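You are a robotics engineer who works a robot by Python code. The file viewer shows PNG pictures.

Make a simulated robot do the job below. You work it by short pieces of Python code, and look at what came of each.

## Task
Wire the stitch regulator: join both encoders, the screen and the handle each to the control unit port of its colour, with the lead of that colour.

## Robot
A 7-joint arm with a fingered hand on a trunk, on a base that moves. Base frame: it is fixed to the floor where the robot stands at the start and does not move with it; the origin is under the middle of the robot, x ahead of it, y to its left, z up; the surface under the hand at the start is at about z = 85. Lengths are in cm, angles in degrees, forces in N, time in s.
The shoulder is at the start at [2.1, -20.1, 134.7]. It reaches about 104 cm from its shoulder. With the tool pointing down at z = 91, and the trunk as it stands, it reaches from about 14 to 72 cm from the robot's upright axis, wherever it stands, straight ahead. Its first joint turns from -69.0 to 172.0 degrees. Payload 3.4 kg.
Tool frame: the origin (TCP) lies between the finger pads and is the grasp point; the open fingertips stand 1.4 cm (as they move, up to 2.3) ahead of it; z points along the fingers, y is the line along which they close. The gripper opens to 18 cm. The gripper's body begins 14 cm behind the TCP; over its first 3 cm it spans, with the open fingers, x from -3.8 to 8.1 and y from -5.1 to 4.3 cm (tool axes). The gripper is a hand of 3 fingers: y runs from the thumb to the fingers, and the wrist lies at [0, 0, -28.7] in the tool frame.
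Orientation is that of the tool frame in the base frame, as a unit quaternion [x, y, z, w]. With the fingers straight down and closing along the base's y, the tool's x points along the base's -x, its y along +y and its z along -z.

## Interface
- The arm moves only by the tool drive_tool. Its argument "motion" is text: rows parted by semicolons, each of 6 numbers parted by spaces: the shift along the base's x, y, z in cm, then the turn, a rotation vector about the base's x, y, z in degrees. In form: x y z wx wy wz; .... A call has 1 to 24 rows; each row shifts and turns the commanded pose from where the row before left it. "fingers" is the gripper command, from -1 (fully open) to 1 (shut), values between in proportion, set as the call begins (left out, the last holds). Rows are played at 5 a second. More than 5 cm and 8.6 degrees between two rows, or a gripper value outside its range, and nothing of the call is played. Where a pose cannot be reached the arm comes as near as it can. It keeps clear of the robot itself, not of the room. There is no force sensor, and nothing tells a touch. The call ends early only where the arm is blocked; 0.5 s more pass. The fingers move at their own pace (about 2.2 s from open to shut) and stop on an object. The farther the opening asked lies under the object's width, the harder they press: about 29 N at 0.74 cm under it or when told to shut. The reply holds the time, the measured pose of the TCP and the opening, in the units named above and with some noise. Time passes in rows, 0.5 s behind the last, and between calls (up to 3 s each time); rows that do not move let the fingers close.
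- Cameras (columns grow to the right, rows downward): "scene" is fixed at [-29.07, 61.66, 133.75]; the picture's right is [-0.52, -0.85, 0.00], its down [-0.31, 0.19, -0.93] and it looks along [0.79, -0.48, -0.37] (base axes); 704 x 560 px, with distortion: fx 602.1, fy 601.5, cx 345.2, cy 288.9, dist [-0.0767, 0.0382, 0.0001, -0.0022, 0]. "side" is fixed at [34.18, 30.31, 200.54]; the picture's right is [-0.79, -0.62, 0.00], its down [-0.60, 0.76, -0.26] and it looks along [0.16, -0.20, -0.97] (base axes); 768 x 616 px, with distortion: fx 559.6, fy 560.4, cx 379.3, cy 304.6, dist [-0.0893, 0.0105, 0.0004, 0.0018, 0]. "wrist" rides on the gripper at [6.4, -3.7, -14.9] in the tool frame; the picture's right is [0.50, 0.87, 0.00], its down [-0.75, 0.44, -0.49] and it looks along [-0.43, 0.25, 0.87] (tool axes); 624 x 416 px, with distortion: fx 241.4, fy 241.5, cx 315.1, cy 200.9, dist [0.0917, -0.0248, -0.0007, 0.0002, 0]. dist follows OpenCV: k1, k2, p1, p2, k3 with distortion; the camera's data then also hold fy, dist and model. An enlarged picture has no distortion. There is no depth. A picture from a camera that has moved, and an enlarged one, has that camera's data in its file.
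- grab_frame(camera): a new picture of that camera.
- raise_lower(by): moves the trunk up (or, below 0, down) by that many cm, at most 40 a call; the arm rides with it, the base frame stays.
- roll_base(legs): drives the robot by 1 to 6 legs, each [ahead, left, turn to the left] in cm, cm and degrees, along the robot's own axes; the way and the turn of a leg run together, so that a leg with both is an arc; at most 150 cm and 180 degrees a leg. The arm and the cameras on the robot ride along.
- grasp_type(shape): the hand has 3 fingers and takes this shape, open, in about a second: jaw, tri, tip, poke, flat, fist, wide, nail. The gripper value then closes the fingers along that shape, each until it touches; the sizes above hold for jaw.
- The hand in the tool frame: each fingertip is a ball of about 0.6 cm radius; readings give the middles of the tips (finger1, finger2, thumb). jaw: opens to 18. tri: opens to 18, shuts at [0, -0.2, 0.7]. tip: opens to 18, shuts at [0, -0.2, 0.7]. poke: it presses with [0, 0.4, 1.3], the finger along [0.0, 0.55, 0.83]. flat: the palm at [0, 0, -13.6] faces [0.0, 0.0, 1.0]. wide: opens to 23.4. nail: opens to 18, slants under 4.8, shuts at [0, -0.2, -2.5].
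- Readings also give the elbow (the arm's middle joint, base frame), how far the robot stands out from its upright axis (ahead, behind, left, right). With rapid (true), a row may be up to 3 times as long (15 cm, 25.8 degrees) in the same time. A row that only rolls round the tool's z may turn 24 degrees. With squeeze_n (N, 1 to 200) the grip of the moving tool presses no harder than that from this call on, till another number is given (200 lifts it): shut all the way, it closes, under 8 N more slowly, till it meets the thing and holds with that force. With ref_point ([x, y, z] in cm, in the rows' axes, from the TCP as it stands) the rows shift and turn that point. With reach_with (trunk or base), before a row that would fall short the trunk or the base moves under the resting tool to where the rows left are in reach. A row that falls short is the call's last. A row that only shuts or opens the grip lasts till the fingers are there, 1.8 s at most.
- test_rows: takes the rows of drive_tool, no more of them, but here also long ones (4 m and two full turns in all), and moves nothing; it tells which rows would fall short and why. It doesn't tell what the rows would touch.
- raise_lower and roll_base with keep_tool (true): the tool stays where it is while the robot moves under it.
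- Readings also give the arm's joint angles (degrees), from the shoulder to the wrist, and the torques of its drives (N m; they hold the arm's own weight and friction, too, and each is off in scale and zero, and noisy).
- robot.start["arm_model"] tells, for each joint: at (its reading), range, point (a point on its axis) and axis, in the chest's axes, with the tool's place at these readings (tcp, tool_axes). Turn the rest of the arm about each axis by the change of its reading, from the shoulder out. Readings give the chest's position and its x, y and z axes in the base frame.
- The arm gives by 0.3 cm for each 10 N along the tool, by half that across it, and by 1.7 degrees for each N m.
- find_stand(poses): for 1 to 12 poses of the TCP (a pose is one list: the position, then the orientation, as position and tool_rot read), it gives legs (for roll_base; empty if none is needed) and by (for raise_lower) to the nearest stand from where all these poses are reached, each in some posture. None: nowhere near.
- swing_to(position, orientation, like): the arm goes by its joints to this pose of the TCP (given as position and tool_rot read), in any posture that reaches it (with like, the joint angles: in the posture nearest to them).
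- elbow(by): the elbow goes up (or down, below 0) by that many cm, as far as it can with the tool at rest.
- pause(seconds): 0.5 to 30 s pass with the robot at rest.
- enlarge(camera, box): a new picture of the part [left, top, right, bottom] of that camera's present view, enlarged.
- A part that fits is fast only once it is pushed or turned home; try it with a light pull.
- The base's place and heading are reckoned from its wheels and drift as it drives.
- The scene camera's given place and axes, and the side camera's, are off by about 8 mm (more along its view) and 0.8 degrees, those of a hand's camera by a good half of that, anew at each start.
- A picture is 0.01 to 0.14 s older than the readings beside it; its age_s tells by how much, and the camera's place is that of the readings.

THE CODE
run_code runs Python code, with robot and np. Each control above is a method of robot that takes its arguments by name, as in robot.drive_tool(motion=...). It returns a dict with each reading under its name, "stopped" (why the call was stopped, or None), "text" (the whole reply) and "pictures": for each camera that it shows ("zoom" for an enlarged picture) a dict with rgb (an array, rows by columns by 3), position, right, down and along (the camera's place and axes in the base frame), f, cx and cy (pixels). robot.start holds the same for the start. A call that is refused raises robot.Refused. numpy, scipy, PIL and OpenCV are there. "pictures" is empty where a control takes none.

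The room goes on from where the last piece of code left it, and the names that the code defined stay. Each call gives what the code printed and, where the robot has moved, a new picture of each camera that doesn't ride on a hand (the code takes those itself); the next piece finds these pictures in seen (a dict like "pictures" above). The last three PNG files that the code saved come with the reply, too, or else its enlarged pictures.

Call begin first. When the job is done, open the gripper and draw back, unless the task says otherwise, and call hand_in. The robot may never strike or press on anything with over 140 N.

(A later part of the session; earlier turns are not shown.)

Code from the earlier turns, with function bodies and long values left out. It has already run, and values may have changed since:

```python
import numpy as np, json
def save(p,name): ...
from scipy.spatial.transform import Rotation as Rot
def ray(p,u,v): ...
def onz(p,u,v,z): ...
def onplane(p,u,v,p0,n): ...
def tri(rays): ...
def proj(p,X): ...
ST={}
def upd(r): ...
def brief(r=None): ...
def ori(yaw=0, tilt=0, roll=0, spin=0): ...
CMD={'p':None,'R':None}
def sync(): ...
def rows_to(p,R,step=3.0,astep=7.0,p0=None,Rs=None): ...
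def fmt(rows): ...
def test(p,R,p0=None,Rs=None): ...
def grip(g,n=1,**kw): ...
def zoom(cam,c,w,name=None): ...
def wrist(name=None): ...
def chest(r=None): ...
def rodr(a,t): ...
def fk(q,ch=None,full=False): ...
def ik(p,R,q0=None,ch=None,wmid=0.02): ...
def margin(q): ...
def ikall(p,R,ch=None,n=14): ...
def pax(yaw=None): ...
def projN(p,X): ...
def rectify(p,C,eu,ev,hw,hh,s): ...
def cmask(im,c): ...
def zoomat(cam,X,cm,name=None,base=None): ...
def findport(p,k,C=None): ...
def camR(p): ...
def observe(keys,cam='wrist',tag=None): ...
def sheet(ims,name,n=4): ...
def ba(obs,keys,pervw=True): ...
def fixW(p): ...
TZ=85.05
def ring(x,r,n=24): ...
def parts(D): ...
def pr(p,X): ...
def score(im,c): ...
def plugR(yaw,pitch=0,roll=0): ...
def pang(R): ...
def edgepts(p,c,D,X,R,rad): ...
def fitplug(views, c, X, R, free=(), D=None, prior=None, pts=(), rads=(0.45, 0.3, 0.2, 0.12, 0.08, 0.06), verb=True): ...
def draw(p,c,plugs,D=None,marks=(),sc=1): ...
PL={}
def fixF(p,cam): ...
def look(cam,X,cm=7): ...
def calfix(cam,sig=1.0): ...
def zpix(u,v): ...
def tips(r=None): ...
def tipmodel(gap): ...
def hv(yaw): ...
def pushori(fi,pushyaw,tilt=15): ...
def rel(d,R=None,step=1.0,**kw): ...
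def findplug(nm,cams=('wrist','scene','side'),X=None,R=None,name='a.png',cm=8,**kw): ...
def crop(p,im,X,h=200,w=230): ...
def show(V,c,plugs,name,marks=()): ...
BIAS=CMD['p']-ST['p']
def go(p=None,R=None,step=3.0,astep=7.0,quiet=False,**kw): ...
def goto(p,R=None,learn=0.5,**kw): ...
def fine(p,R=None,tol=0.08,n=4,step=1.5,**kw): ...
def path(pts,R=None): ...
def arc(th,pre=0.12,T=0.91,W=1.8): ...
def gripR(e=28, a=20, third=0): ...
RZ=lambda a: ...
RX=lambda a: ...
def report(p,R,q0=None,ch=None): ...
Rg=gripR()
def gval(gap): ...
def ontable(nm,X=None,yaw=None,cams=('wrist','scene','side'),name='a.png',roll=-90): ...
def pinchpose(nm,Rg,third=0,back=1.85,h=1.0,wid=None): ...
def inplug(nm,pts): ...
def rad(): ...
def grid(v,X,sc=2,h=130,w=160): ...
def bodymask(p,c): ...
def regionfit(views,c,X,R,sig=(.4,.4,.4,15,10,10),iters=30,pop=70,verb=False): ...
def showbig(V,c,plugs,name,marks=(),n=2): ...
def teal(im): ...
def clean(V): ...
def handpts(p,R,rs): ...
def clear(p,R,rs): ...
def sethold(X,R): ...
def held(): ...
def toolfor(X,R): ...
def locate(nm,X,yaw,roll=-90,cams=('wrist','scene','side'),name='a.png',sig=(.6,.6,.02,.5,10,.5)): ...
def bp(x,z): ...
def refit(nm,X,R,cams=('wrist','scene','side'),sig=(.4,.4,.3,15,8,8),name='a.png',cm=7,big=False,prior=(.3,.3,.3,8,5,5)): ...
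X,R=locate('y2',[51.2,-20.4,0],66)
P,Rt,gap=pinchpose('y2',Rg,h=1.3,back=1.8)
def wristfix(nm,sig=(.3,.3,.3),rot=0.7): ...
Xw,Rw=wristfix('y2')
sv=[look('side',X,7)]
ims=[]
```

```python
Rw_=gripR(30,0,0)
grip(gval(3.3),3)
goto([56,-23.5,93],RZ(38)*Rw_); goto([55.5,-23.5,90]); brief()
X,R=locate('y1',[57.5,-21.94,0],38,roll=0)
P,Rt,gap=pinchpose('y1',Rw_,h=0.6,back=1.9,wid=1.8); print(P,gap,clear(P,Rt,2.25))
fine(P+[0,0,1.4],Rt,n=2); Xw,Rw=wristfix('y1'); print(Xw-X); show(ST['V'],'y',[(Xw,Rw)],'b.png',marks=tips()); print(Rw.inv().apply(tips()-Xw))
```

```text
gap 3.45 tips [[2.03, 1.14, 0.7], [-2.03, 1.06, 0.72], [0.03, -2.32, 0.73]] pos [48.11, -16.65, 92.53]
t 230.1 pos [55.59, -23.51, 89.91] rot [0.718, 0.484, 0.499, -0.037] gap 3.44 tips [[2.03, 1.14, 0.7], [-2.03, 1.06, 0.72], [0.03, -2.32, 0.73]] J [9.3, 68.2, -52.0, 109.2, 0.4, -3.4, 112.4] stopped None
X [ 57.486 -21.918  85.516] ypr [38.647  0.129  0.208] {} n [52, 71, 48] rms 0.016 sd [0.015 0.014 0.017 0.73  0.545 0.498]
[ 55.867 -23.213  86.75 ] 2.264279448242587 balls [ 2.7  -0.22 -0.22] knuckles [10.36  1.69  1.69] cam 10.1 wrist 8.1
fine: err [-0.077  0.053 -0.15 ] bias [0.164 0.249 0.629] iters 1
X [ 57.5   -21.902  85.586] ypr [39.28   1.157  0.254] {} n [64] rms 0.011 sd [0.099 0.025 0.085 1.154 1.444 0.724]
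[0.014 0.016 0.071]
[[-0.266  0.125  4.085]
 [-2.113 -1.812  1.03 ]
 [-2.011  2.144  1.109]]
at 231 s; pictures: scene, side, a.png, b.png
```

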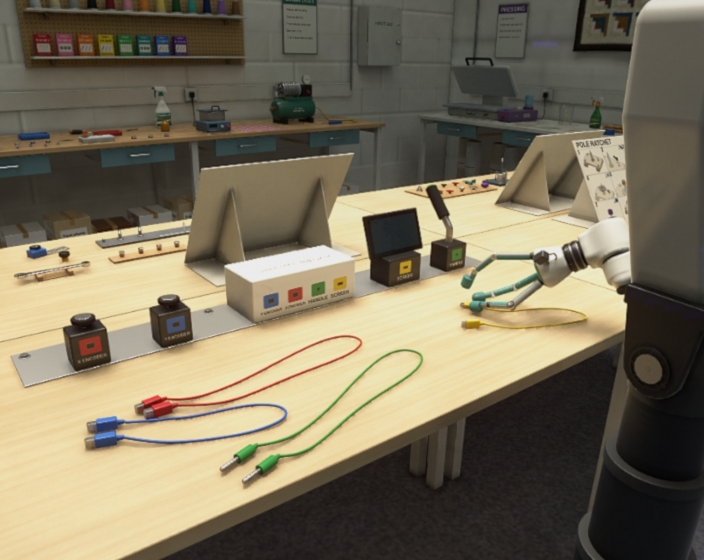

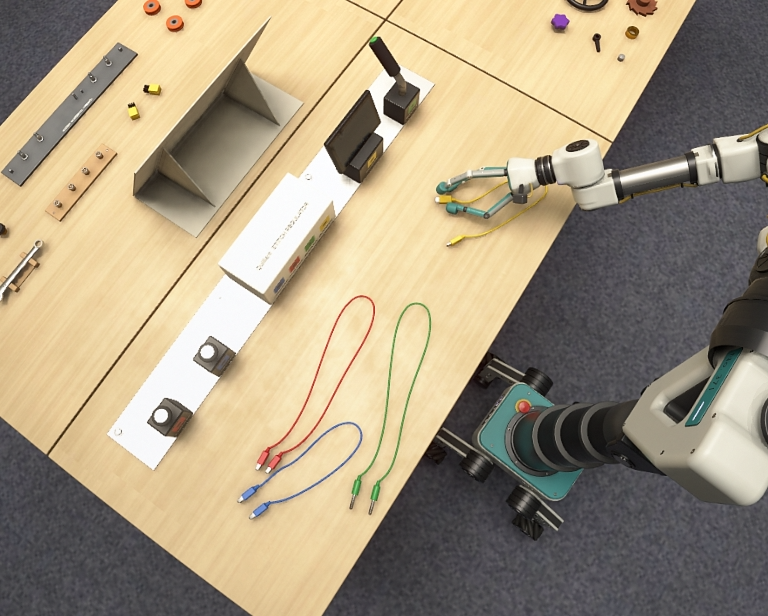

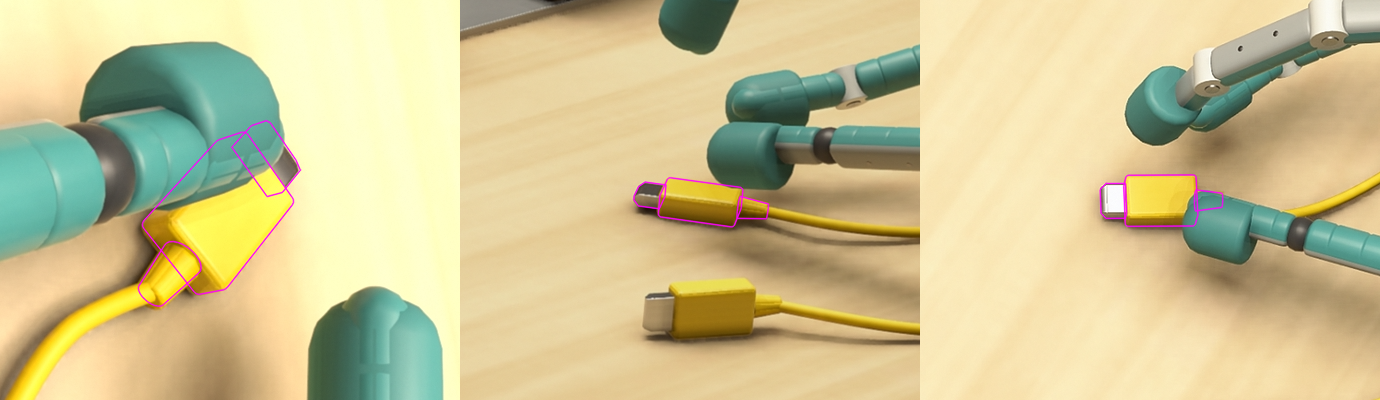

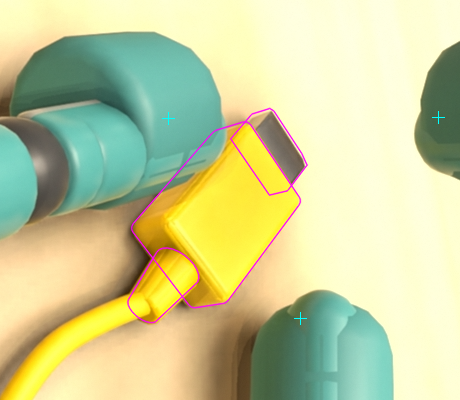

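```python
fine(P+[0,0,0.45],n=2,step=.5); grip(gval(2.75),3)
goto(P+[0,0,0.1],learn=0,step=.3); print(ST['p']-P,ST['r']['joint torques'][:4]); goto(P+[0,0,-0.08],learn=0); print(ST['p']-P,ST['r']['joint torques'][:4],ST['r']['fingertips'])
print(inplug('y1',tips()))
ims=[zoom('wrist',(315,200),104)['rgb']]
grip(1.0,6,squeeze_n=12); print(rad()); ims.append(zoom('wrist',(315,200),104)['rgb'])
rel([0,0,1.5],step=.5); print(rad()); ims.append(zoom('wrist',(315,200),104)['rgb'])
rel([0,0,3],step=1); print(rad()); ims.append(zoom('wrist',(315,200),104)['rgb'])
sheet(ims,'b.png',2)
X,R=refit('y1',X+[0,0,4.5],R,cams=('scene','side'),big=True,sig=(.3,.3,.3,6,10,6))
print(inplug('y1',tips()))
```

```text
fine: err [-0.027 -0.037  0.05 ] bias [0.178 0.268 0.604] iters 0
gap 2.75 tips [[1.67, 1.04, 0.64], [-2.05, 0.95, 0.78], [0.04, -1.91, 0.7]] pos [55.81, -23.23, 87.21]
[0.033 0.033 0.25 ] [12.36, 11.3, 8.36, 5.43]
[0.033 0.053 0.21 ] [10.42, 11.94, 7.47, 3.96] [[1.67, 1.04, 0.64], [-1.69, 1.02, 0.71], [0.05, -1.85, 0.67]]
[[-0.472 -0.043  2.83 ]
 [-1.875 -1.7    0.265]
 [-1.872  1.655  0.353]]
gap 0.94 tips [[0.76, 0.38, 0.72], [-0.95, 0.69, 0.68], [-0.05, -0.8, 0.55]] pos [55.87, -23.22, 86.76]
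[0.85  1.174 0.802]
[0.704 1.14  0.872]
[0.704 1.103 0.872]
X [ 57.955 -22.164  89.811] ypr [ 33.534 -13.725 -34.286] {} n [25, 32] rms 0.024 sd [0.027 0.037 0.034 4.571 3.776 0.577]
[[-1.563 -0.5    1.184]
 [-1.81  -0.574 -0.299]
 [-2.07   0.767  0.697]]
at 239 s; pictures: scene, side, b.png, a.png
```

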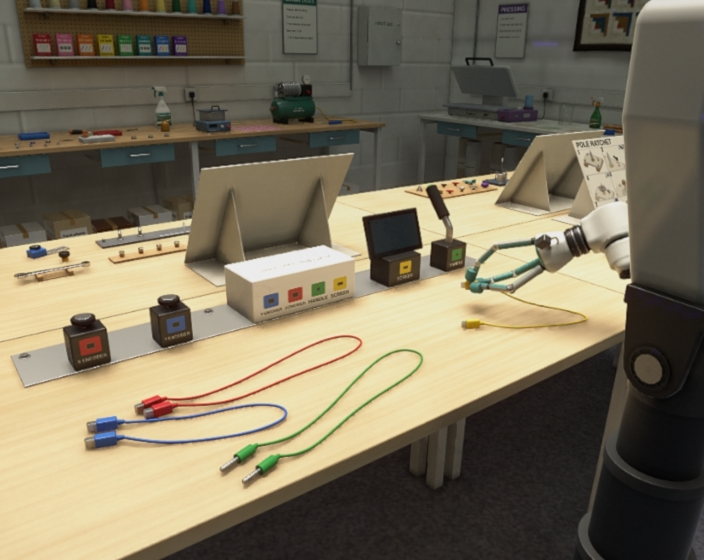

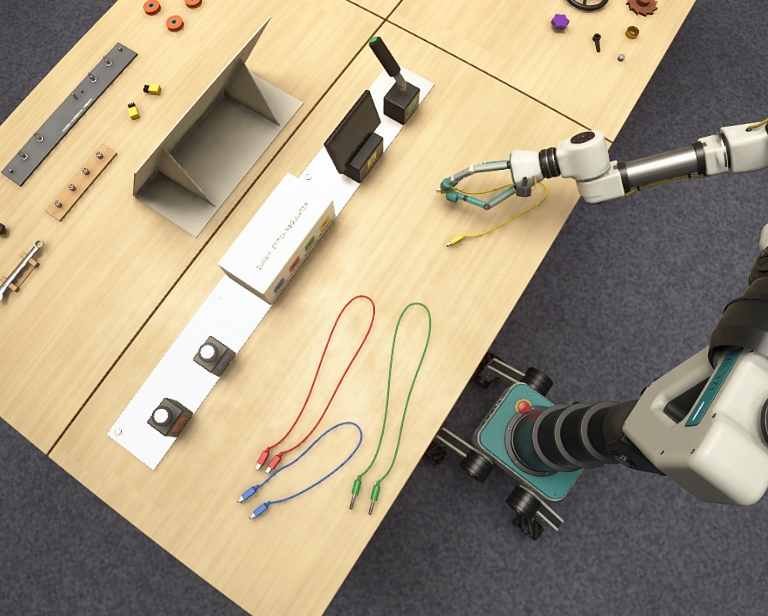

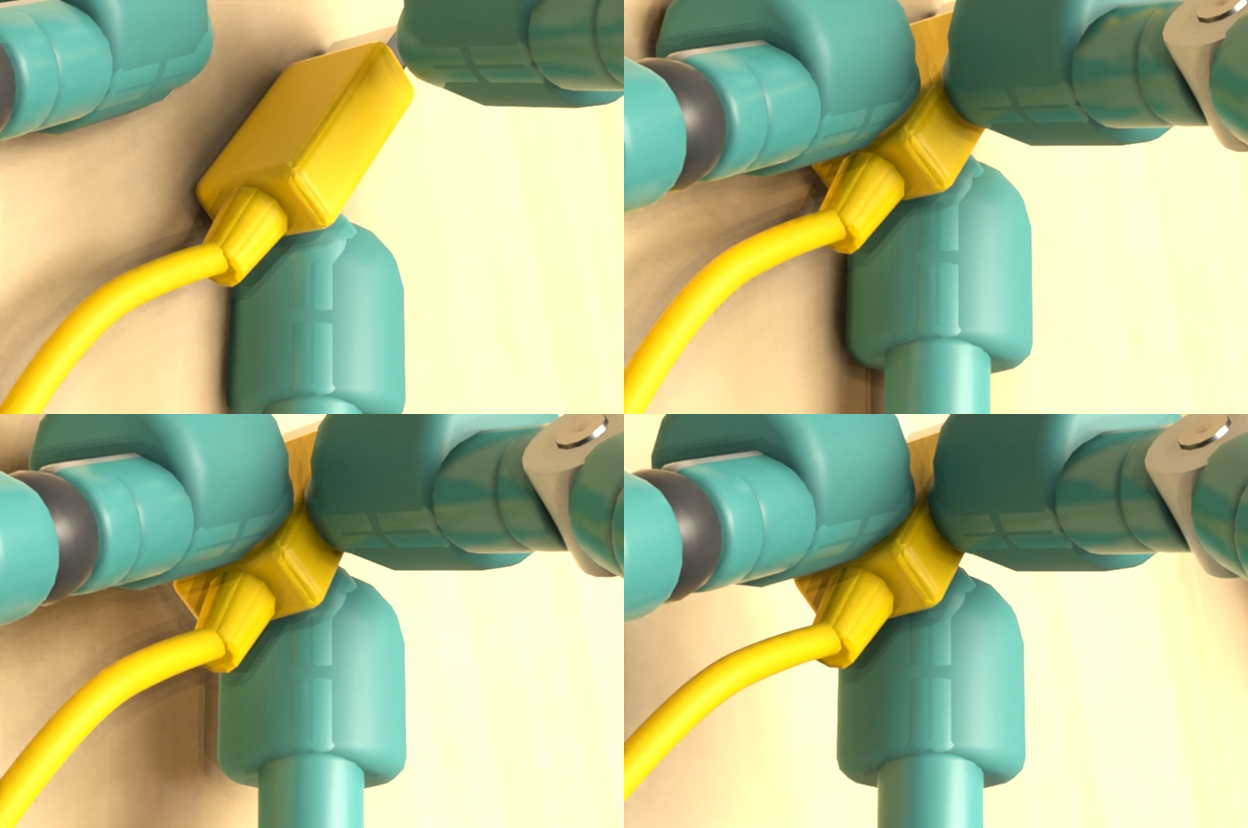

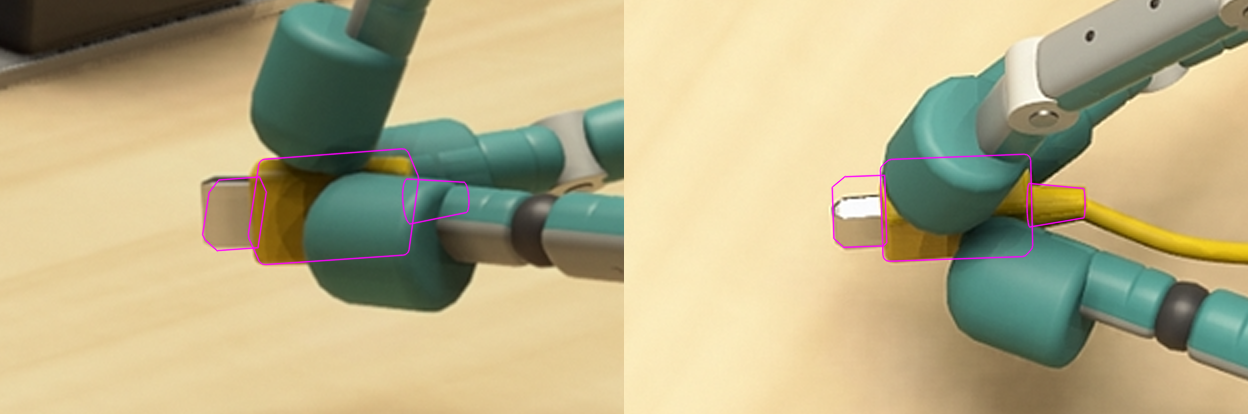

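```python
X,R=refit('y1',X,plugR(38,-5,-70),cams=('scene','side'),big=True,sig=(.3,.3,.3,12,6,6)); print(inplug('y1',tips()))
sethold(X,R)
p,Rt=toolfor([58,-21,92],plugR(35,-25,0)); print(clear(p,Rt,rad()),test(p,Rt)[:100])
goto(p,Rt,step=1.5,astep=5); brief()
X,R=refit('y1',*held(),cams=('scene','side'),big=True,sig=(.3,.3,.3,12,6,6),name='b.png'); print(inplug('y1',tips()), 'tool z in plug',R.inv().apply(ST['R'].apply([0,0,1])))
```

```text
X [ 57.924 -22.073  89.841] ypr [ 36.72  -10.055 -77.126] {} n [27, 32] rms 0.013 sd [0.029 0.039 0.028 3.195 1.396 1.234]
[[-1.488 -1.241  0.52 ]
 [-1.858 -0.289 -0.586]
 [-2.021 -0.013  1.073]]
balls [7.54 6.62 8.16] knuckles [10.95  5.83 15.1 ] cam 18.7 wrist 13.1 every row is in reach
fingertips at the last pose, as now bent (base frame): [[57.7, -22.9, 92.5], [
t 242.3 pos [56.84, -22.71, 93.41] rot [0.847, 0.004, 0.288, -0.447] gap 0.82 tips [[0.57, 0.29, 0.69], [-1.06, 0.4, 0.72], [-0.06, -0.87, 0.58]] J [81.5, 69.5, -131.1, 102.2, 36.0, 24.2, 173.2] stopped None
X [ 58.197 -20.869  92.292] ypr [ 36.58  -20.828 -12.473] {} n [45, 35] rms 0.020 sd [0.017 0.023 0.023 1.537 0.755 1.365]
[[-1.576 -1.081  0.111]
 [-2.041  0.216 -0.767]
 [-2.029 -0.066  0.831]] tool z in plug [ 0.941  0.337 -0.035]
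at 242 s; pictures: scene, side, a.png, b.png
```

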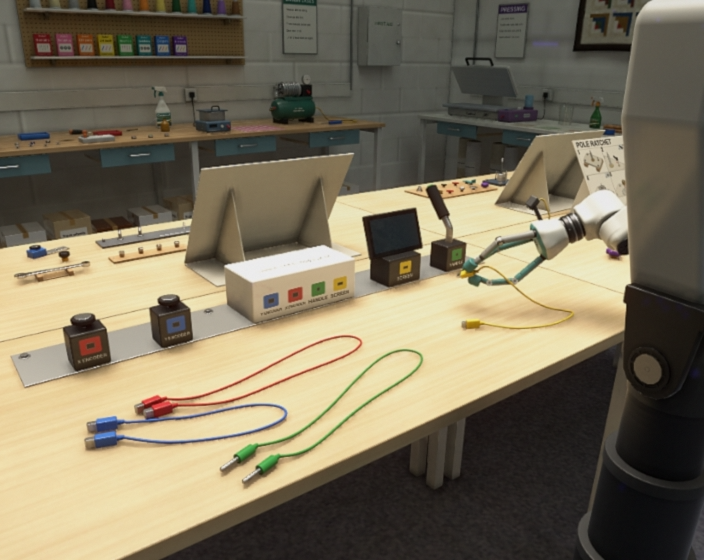

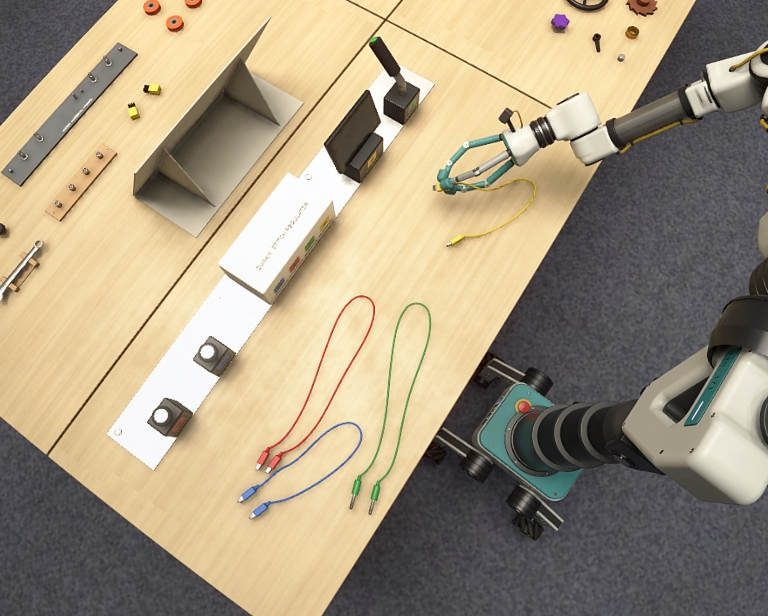

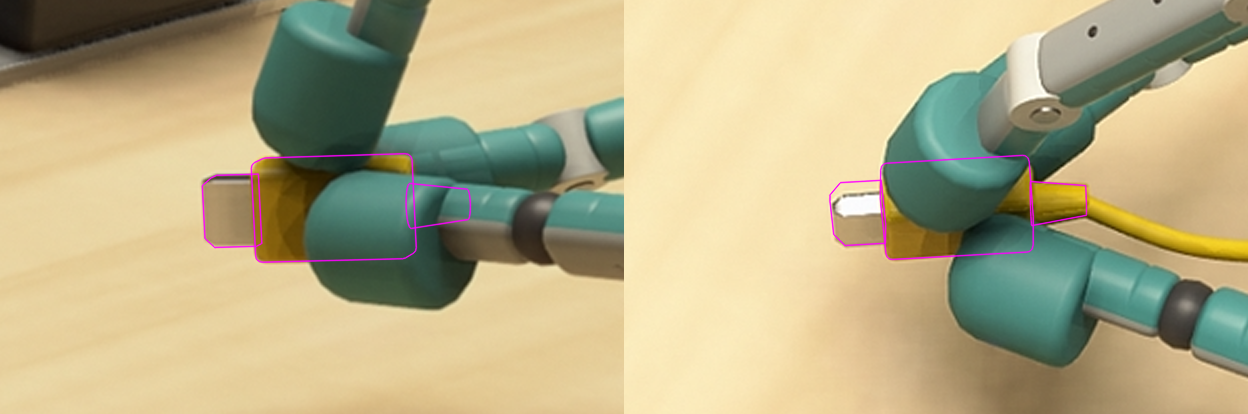

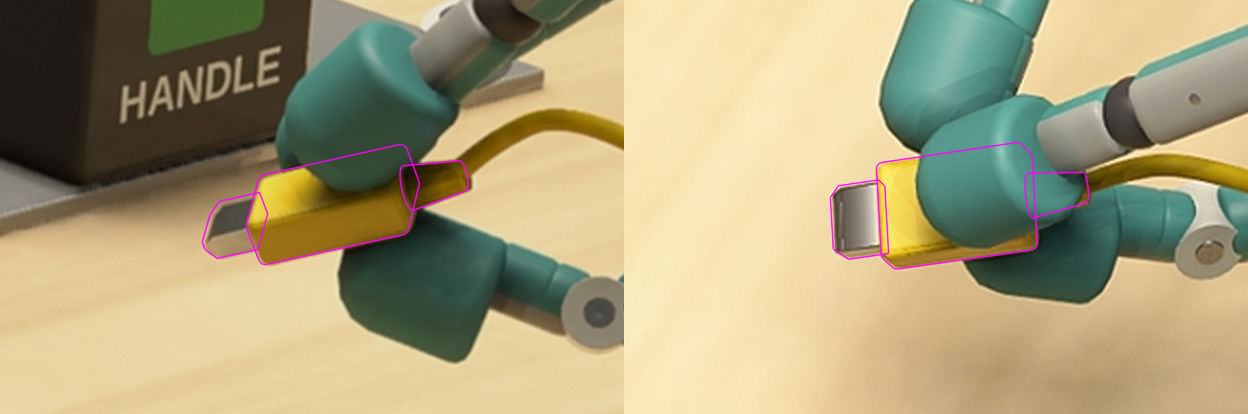

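```python
sethold(X,plugR(36,-23,-8))
Rn=plugR(36,-46,0); Xn=np.array([58,-21,TZ+0.95*np.sin(np.radians(46))+0.08])
p,Rt=toolfor(Xn,Rn); print(clear(p,Rt,rad()),test(p+[0,0,2],Rt)[:100])
goto(p+[0,0,2],Rt,step=1.5,astep=5); fine(p+[0,0,.4],n=2); brief()
ims=[zoom('wrist',(315,200),104)['rgb']]; sv=[look('scene',Xn,7)]
for dz in [-0.2,-0.6]:
    goto(p+[0,0,dz],learn=0,step=.2); print(ST['p']-p,rad(),clear(ST['p'],ST['R'],rad())); ims.append(zoom('wrist',(315,200),104)['rgb']); sv.append(look('scene',Xn,7))
goto(p+[0,0,.6],learn=0,step=.5); ims.append(zoom('wrist',(315,200),104)['rgb']); sv.append(look('scene',Xn,7))
upd(robot.pause(seconds=4)); ims.append(zoom('wrist',(315,200),104)['rgb']); sv.append(look('scene',Xn,7))
sheet([i[:,100:520] for i in ims],'a.png',3); sheet([crop(v,v['rgb'],Xn) for v in sv],'b.png',3)
```

```text
balls [1.36 0.92 2.1 ] knuckles [ 5.35  3.58 10.69] cam 14.5 wrist 14.5 would fall short: row 1 (row 1: joint 3, 7 at its end (1 is at the shoulder); short by 2.8 cm and 17
at [ 56.88 -22.68  92.19] err [-0.211 -0.142  2.564] [  5.367 -16.399   2.659] gap 0.8
at [ 56.92 -22.7   90.57] err [-0.171 -0.162  2.544] [  5.379 -16.297   2.701] gap 0.79
at [ 56.92 -22.7   90.54] err [-0.171 -0.162  2.514] [  5.482 -16.302   2.716] gap 0.79
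fine: err [-0.171 -0.162  2.514] bias [0.196 0.231 0.629] iters 1
t 244.3 pos [56.92, -22.7, 90.54] rot [0.871, -0.028, 0.249, -0.423] gap 0.79 tips [[0.57, 0.29, 0.69], [-0.88, 0.47, 0.78], [-0.06, -0.87, 0.58]] J [89.5, 64.0, -142.7, 102.6, 47.9, 21.4, 169.1] stopped None
at [ 56.91 -22.53  89.91] err [-0.181  0.008  2.484] [  5.482 -16.302   2.716] gap 0.79
[-0.181  0.008  2.284] [0.64  0.998 0.872] balls [3.88 3.17 4.55] knuckles [ 7.48  3.27 12.09] cam 15.8 wrist 11.7
at [ 56.84 -22.61  89.43] err [-0.251 -0.072  2.404] [  5.482 -16.302   2.716] gap 0.79
[-0.251 -0.072  1.804] [0.64  0.998 0.872] balls [3.4  2.69 4.07] knuckles [ 7.    2.79 11.61] cam 15.3 wrist 11.3
at [ 56.89 -22.58  90.67] err [-0.201 -0.042  2.444] [  5.482 -16.302   2.716] gap 0.79
at 251 s; pictures: scene, side, a.png, b.png
```

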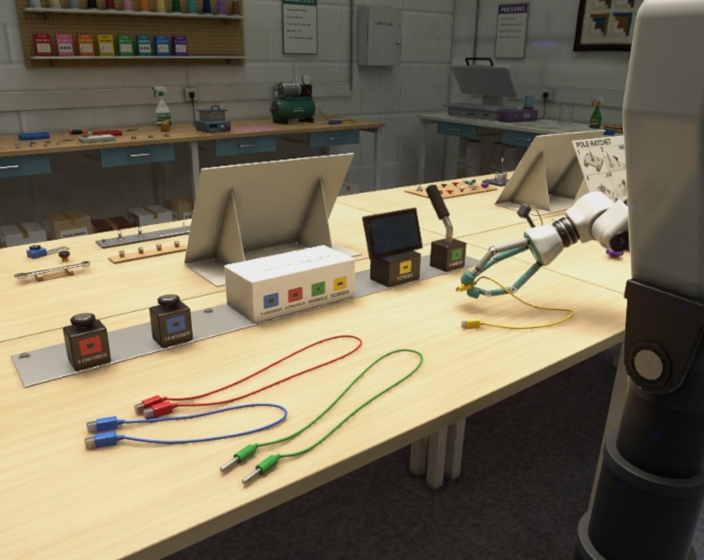

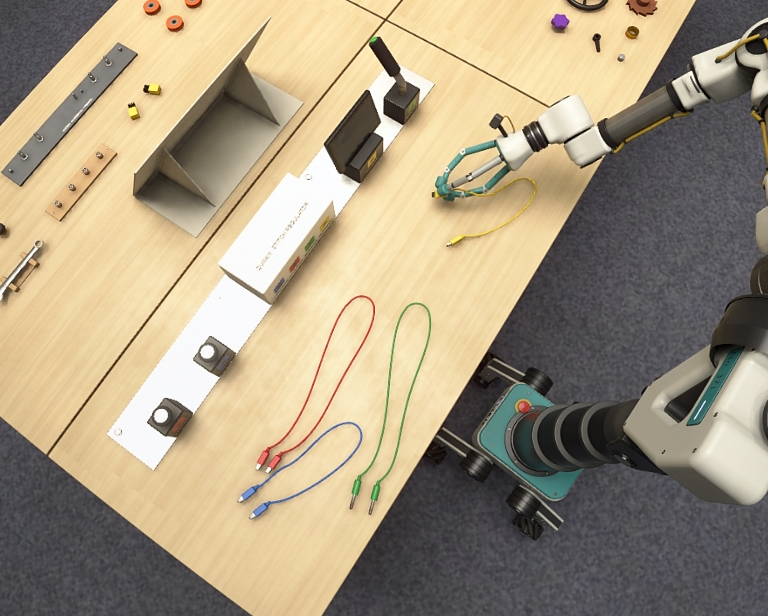

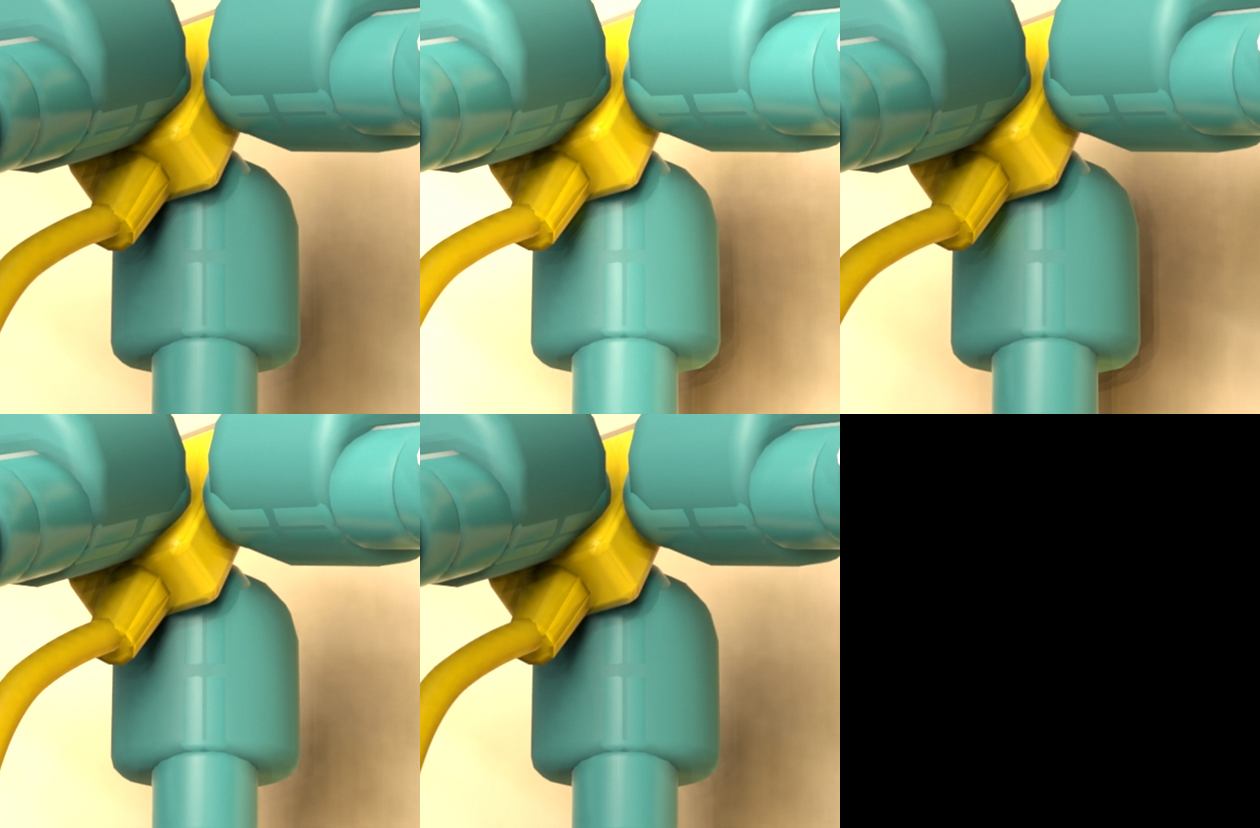

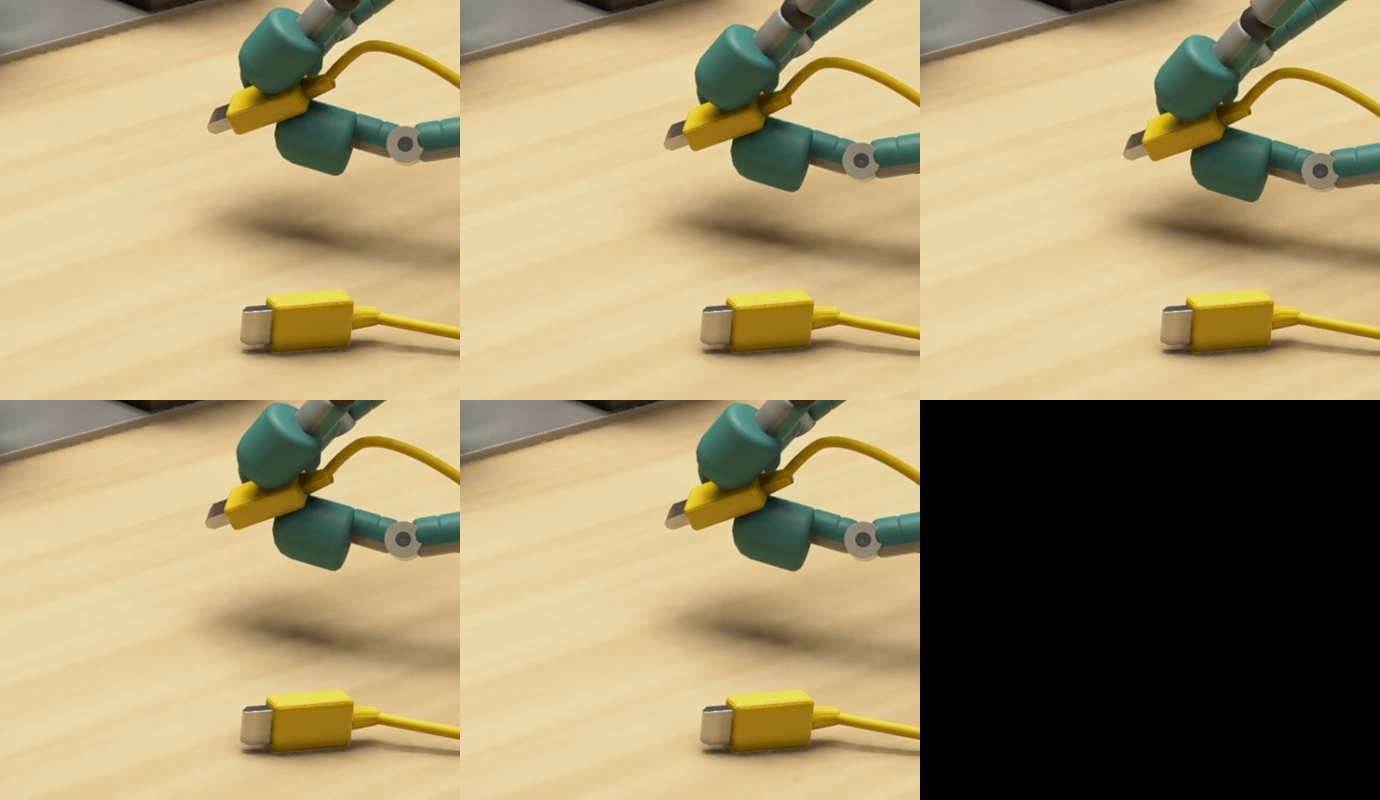

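```python
class Short(Exception): pass
def go(p=None,R=None,step=3.0,astep=7.0,quiet=False,check=True,**kw):
    p=CMD['p'] if p is None else np.array(p,float); R=CMD['R'] if R is None else R
    rows=rows_to(p,R,step,astep)
    if check:
        t=robot.test_rows(motion=fmt(rows if len(rows)<=24 else rows_to(p,R,1000,1000)))['text']
        if 'every row is in reach' not in t: raise Short(t[:400])
    for i in range(0,len(rows),24):
        r=upd(robot.drive_tool(motion=fmt(rows[i:i+24]),**kw))
        if r['stopped']:
            print('STOPPED',r['stopped']); print(r['text']); sync(); BIAS[:]=0; raise Short('stopped')
    CMD['p']=p.copy(); CMD['R']=R
    e=ST['p']-p+BIAS; ea=(ST['R']*R.inv()).as_rotvec(degrees=True)
    if not quiet or np.linalg.norm(e)>0.6 or np.linalg.norm(ea)>1.2: print('at',ST['p'],'err',e,ea,'gap',r['finger_gap'])
    if np.linalg.norm(e)>1.5 or np.linalg.norm(ea)>4: print(r['text']); sync(); BIAS[:]=0; raise Short('fell short')
    return r
sync(); BIAS[:]=0
rel([0,0,4],check=False)
for k in range(3):
    r=upd(robot.elbow(by=-12)); print(r['elbow'],r['joint angles'],r['position'],r['stopped'])
sync()
```

```text
at [ 57.01 -22.39  93.71] err [ 0.12  0.18 -0.95] [0. 0. 0.] gap 0.92
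[19.59, -54.47, 134.55] [96.6, 65.5, -146.9, 106.0, 45.3, 19.9, 173.1] [57.04, -22.38, 93.73] None
[19.7, -54.52, 134.1] [96.5, 65.4, -146.7, 106.0, 45.4, 19.8, 172.9] [57.02, -22.33, 93.69] None
[19.7, -54.52, 134.1] [96.5, 65.4, -146.7, 106.0, 45.4, 19.8, 172.9] [57.01, -22.33, 93.68] None
at 254 s; pictures: scene, side
```

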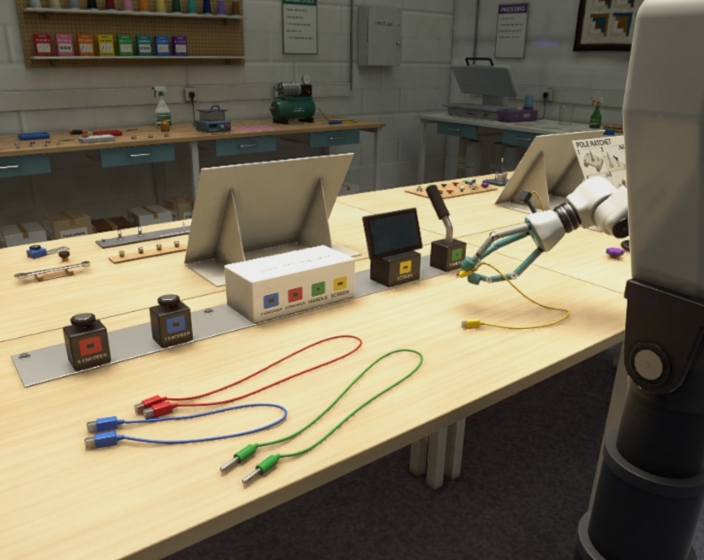

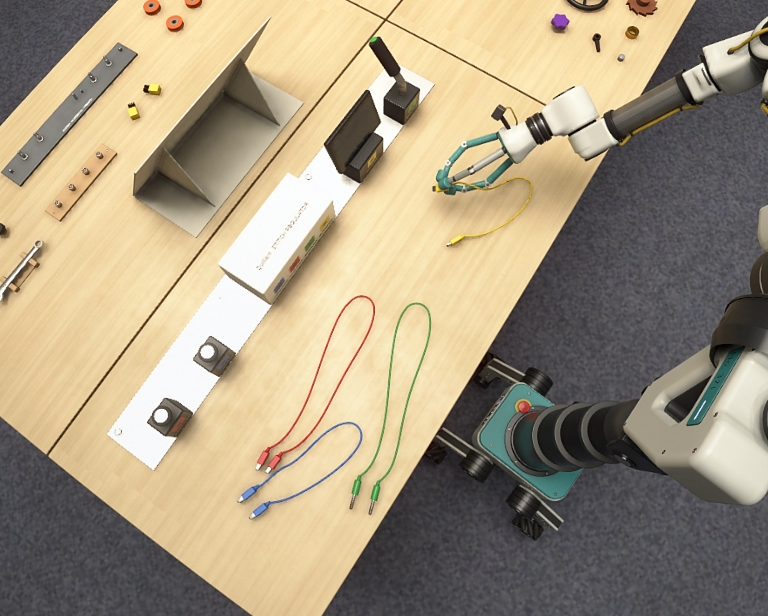

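```python
p,Rt=toolfor([58,-21,94],plugR(30,-15,-85))
print(test(p,Rt)[:200])
goto(p,Rt,step=1.5,astep=5); brief()
for k in range(3):
    r=upd(robot.elbow(by=-10)); print(r['elbow'],r['joint angles'],r['position'],r['stopped'])
    if r['elbow'][2]<108: break
print(CMD['p']-ST['p'],BIAS)
```

```text
every row is in reach
fingertips at the last pose, as now bent (base frame): [[56.8, -21.7, 95.5], [56.7, -22.9, 94.4], [55.9, -21.4, 94.6]]
t 257.4 pos [55.99, -21.94, 95.39] rot [0.768, 0.438, 0.467, -0.007] gap 0.91 tips [[0.57, 0.29, 0.69], [-0.98, 0.51, 0.74], [-0.06, -0.87, 0.58]] J [41.6, 74.9, -85.0, 118.0, -13.9, -18.7, 142.4] stopped None
[4.77, -52.98, 115.54] [0.5, 61.8, -33.4, 125.0, 21.5, -31.4, 93.1] [56.02, -21.95, 95.42] None
[1.1, -45.62, 105.84] [-7.7, 42.4, -12.6, 127.2, 36.0, -47.3, 64.9] [55.97, -21.91, 95.42] None
[ 0.137 -0.162 -0.098] [ 0.059 -0.066 -0.034]
at 261 s; pictures: scene, side
```

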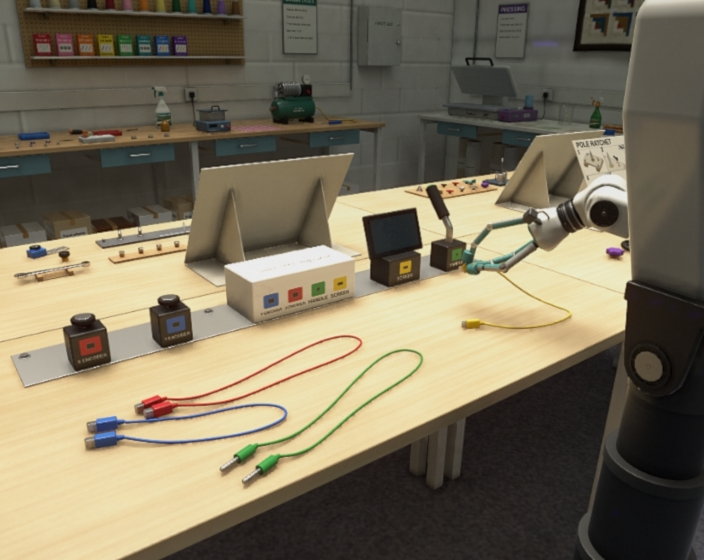

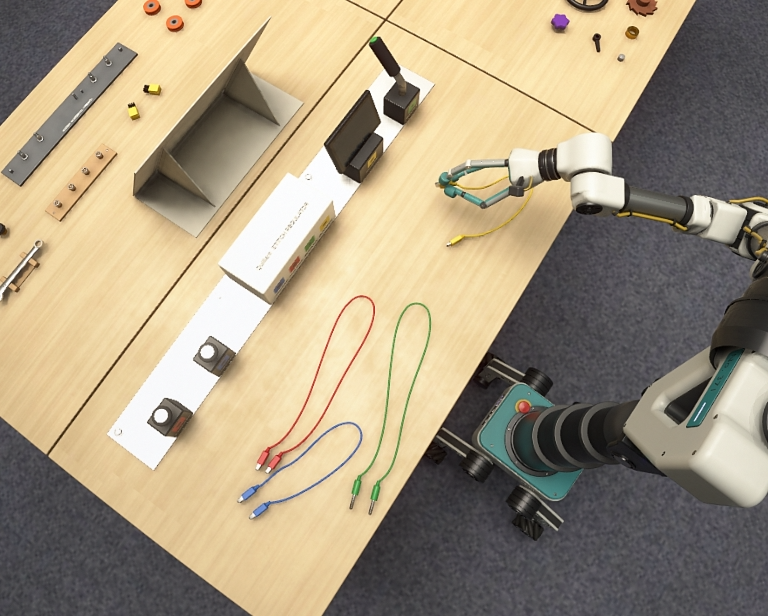

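```python
p,Rt=toolfor(Xn,Rn)
goto(p+[0,0,5],Rt,step=1.5,astep=5); goto(p+[0,0,2]); fine(p+[0,0,.4],n=2); brief()
ims=[zoom('wrist',(315,200),104)['rgb']]; sv=[look('scene',Xn,7)]
for dz in [-0.2,-0.7]:
    goto(p+[0,0,dz],learn=0,step=.2); print(ST['p']-p,rad(),clear(ST['p'],ST['R'],rad())); ims.append(zoom('wrist',(315,200),104)['rgb']); sv.append(look('scene',Xn,7))
goto(p+[0,0,.6],learn=0,step=.5); ims.append(zoom('wrist',(315,200),104)['rgb']); sv.append(look('scene',Xn,7))
upd(robot.pause(seconds=4)); ims.append(zoom('wrist',(315,200),104)['rgb']); sv.append(look('scene',Xn,7))
sheet([i[:,100:520] for i in ims],'a.png',3); sheet([crop(v,v['rgb'],Xn) for v in sv],'b.png',3)
```

```text
fine: err [ 0.139  0.068 -0.026] bias [0.175 0.047 0.064] iters 1
t 267.4 pos [57.23, -22.47, 88.0] rot [0.915, -0.095, 0.138, -0.367] gap 0.86 tips [[0.53, 0.3, 0.65], [-0.9, 0.6, 0.75], [-0.06, -0.87, 0.58]] J [10.7, 33.1, -5.8, 102.3, 70.4, -77.3, 115.3] stopped None
[ 0.069  0.088 -0.176] [0.568 1.082 0.872] balls [1.21 0.77 1.92] knuckles [ 5.19  3.34 10.5 ] cam 14.4 wrist 14.3
[ 0.159 -0.042 -0.516] [0.632 1.082 0.84 ] balls [0.85 0.43 1.56] knuckles [ 4.87  3.02 10.14] cam 14.1 wrist 14.0
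at 274 s; pictures: scene, side, a.png, b.png
```

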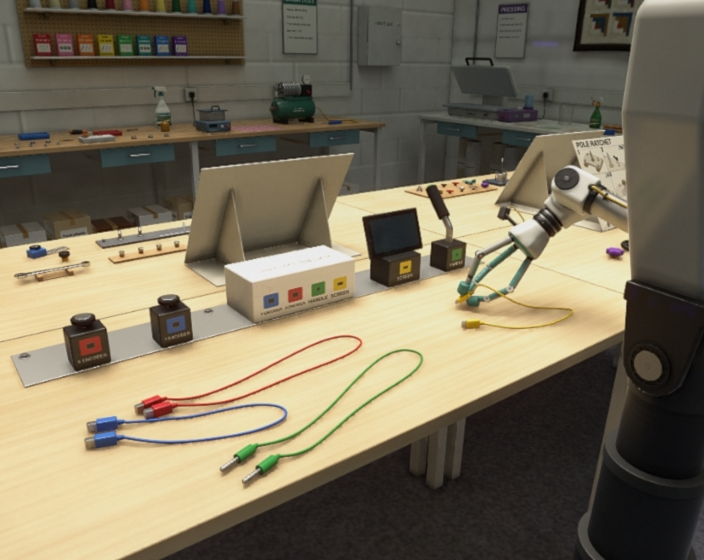

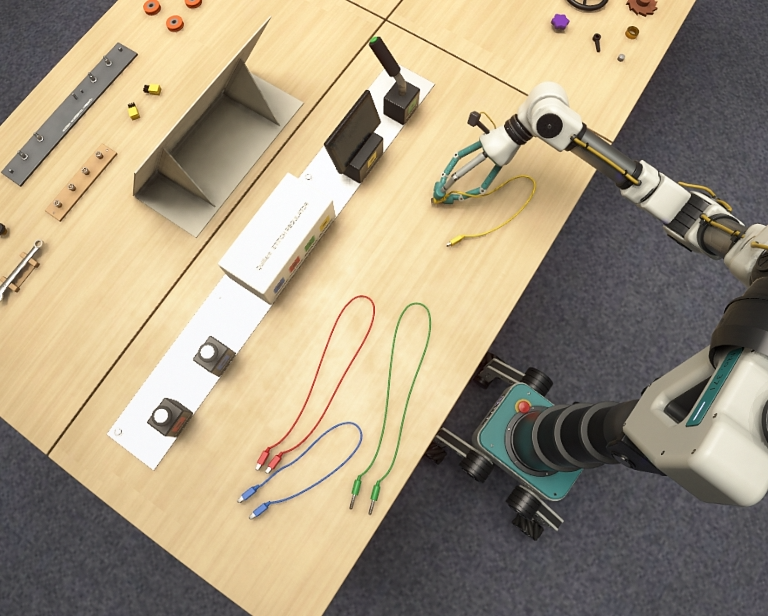

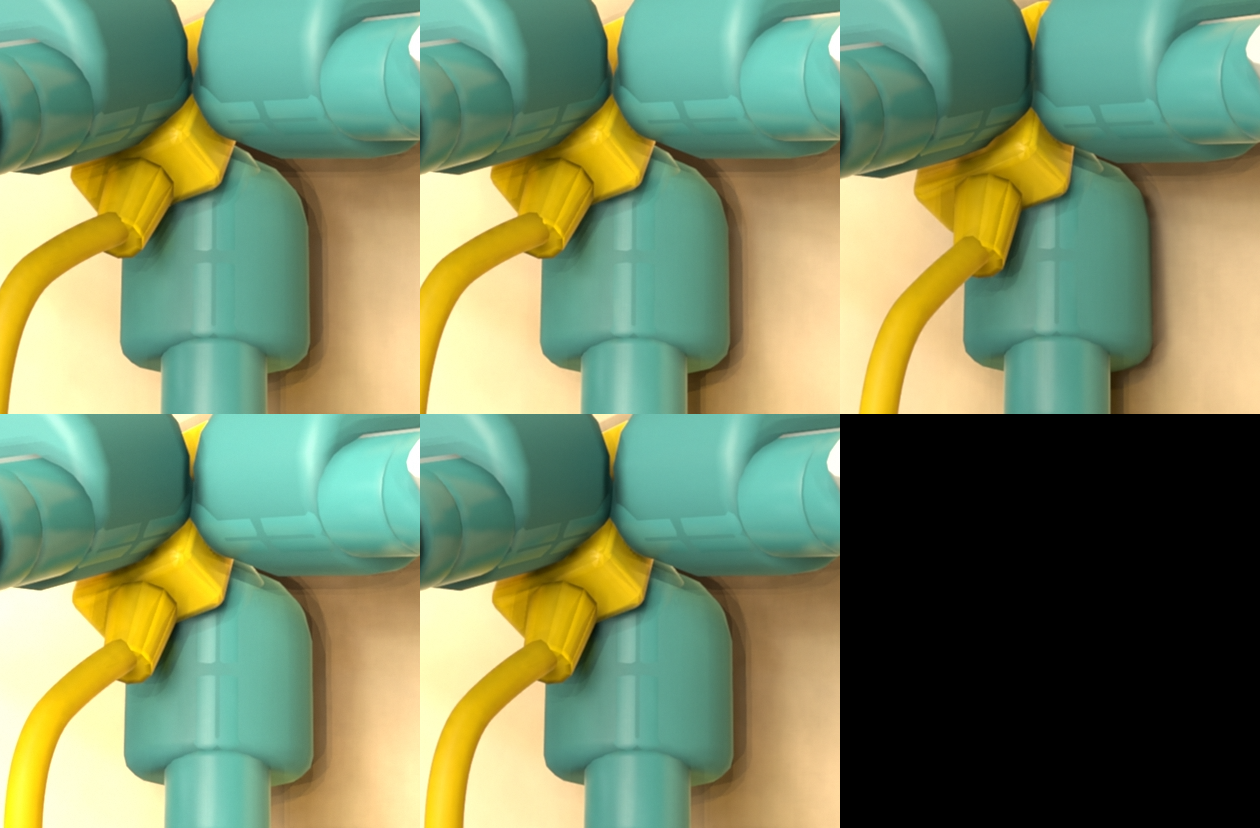

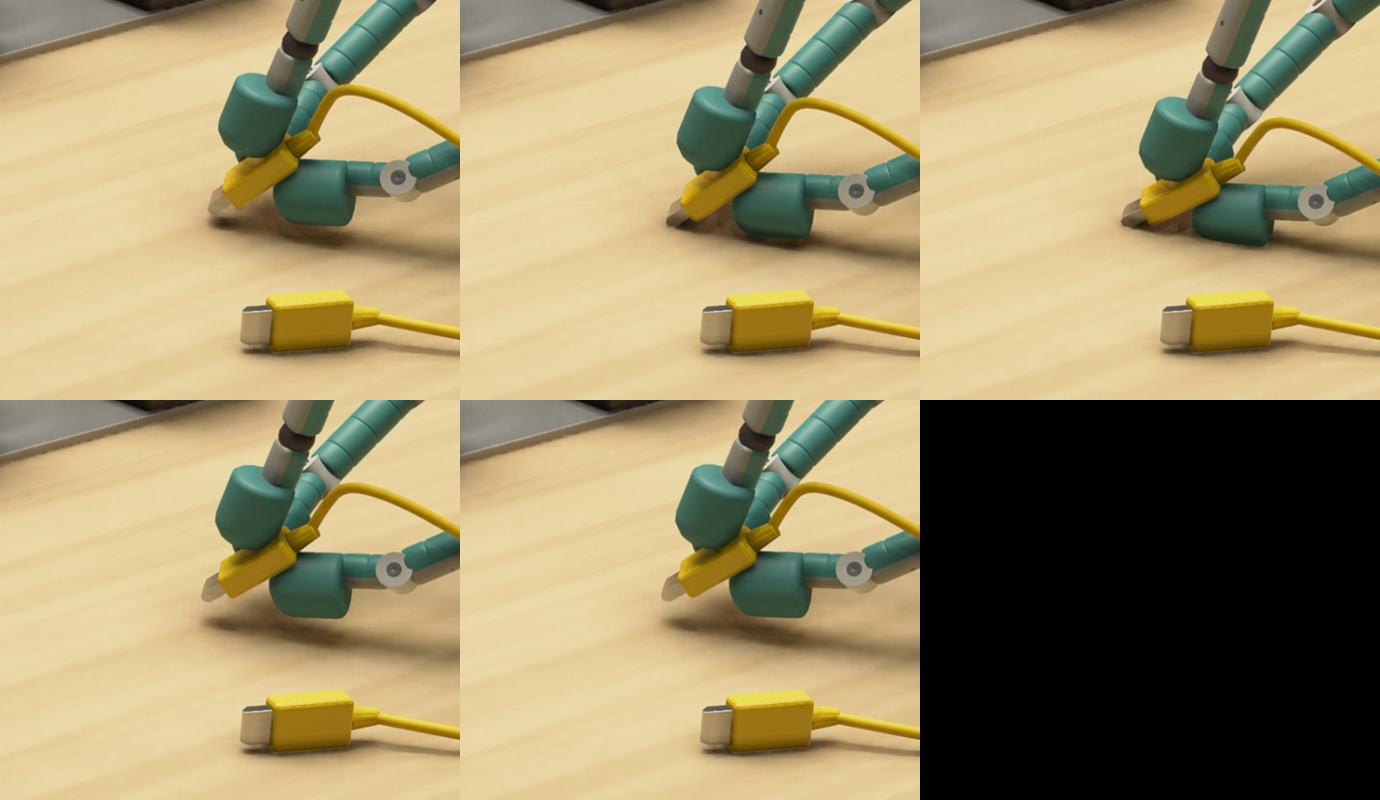

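```python
def refit2(nm,X,R,**kw):
    X,R=refit(nm,X,R,cams=('scene','side'),big=True,sig=kw.pop('sig',(.25,.25,.25,8,6,6)),**kw)
    print('tips in plug',inplug(nm,tips()).round(2).tolist(),'tool z in plug',R.inv().apply(ST['R'].apply([0,0,1]))); return X,R
X,R=held(); X,R=refit2('y1',X,R*Rot.from_euler('y',-6,degrees=True),name='b.png'); sethold(X,R)
Rn=plugR(36,-50,0); Xn=np.array([58,-21,TZ+0.95*np.sin(np.radians(50))+0.08])
p,Rt=toolfor(Xn,Rn); print(clear(p,Rt,rad()))
goto(p+[0,0,1.5],Rt,step=1.5,astep=5); fine(p+[0,0,.4],n=2)
for dz in [-0.3,-0.6,-0.9]:
    goto(p+[0,0,dz]-hv(36)*dz*0.5,learn=0,step=.2); print(ST['p']-p,rad(),clear(ST['p'],ST['R'],rad()))
goto(p+[0,0,1],learn=0,step=.5)
X,R=held(); X,R=refit2('y1',X+[0,0,.3],R*Rot.from_euler('y',-10,degrees=True)); sethold(X,R)
```

```text
X [ 58.163 -20.803  86.596] ypr [ 39.972 -38.493  -4.339] {} n [39, 32] rms 0.019 sd [0.018 0.023 0.023 1.104 0.594 0.849]
tips in plug [[-1.61, -1.14, 0.19], [-1.94, 0.0, -0.77], [-1.85, -0.21, 0.97]] tool z in plug [ 0.949  0.296 -0.111]
balls [1.46 1.28 2.16] knuckles [ 5.81  5.54 11.04] cam 15.1 wrist 17.7
fine: err [ 0.091 -0.046  0.11 ] bias [ 0.033  0.116 -0.071] iters 1
[-0.039  0.124 -0.35 ] [0.376 1.076 0.811] balls [1.18 0.92 1.77] knuckles [ 5.47  5.14 10.65] cam 14.8 wrist 17.3
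[ 0.211  0.134 -0.4  ] [0.425 1.076 0.811] balls [1.12 0.87 1.72] knuckles [ 5.42  5.09 10.6 ] cam 14.7 wrist 17.3
[ 0.321  0.314 -0.55 ] [0.403 1.146 0.811] balls [0.98 0.7  1.57] knuckles [ 5.26  4.91 10.45] cam 14.6 wrist 17.0
X [ 57.945 -20.745  86.882] ypr [ 37.748 -46.121  -2.743] {} n [41, 29] rms 0.018 sd [0.018 0.023 0.02  0.97  0.608 0.839]
tips in plug [[-1.75, -1.07, 0.33], [-2.17, -0.09, -0.67], [-1.82, -0.25, 1.02]] tool z in plug [ 0.947  0.282 -0.156]
at 281 s; pictures: scene, side, b.png, a.png
```

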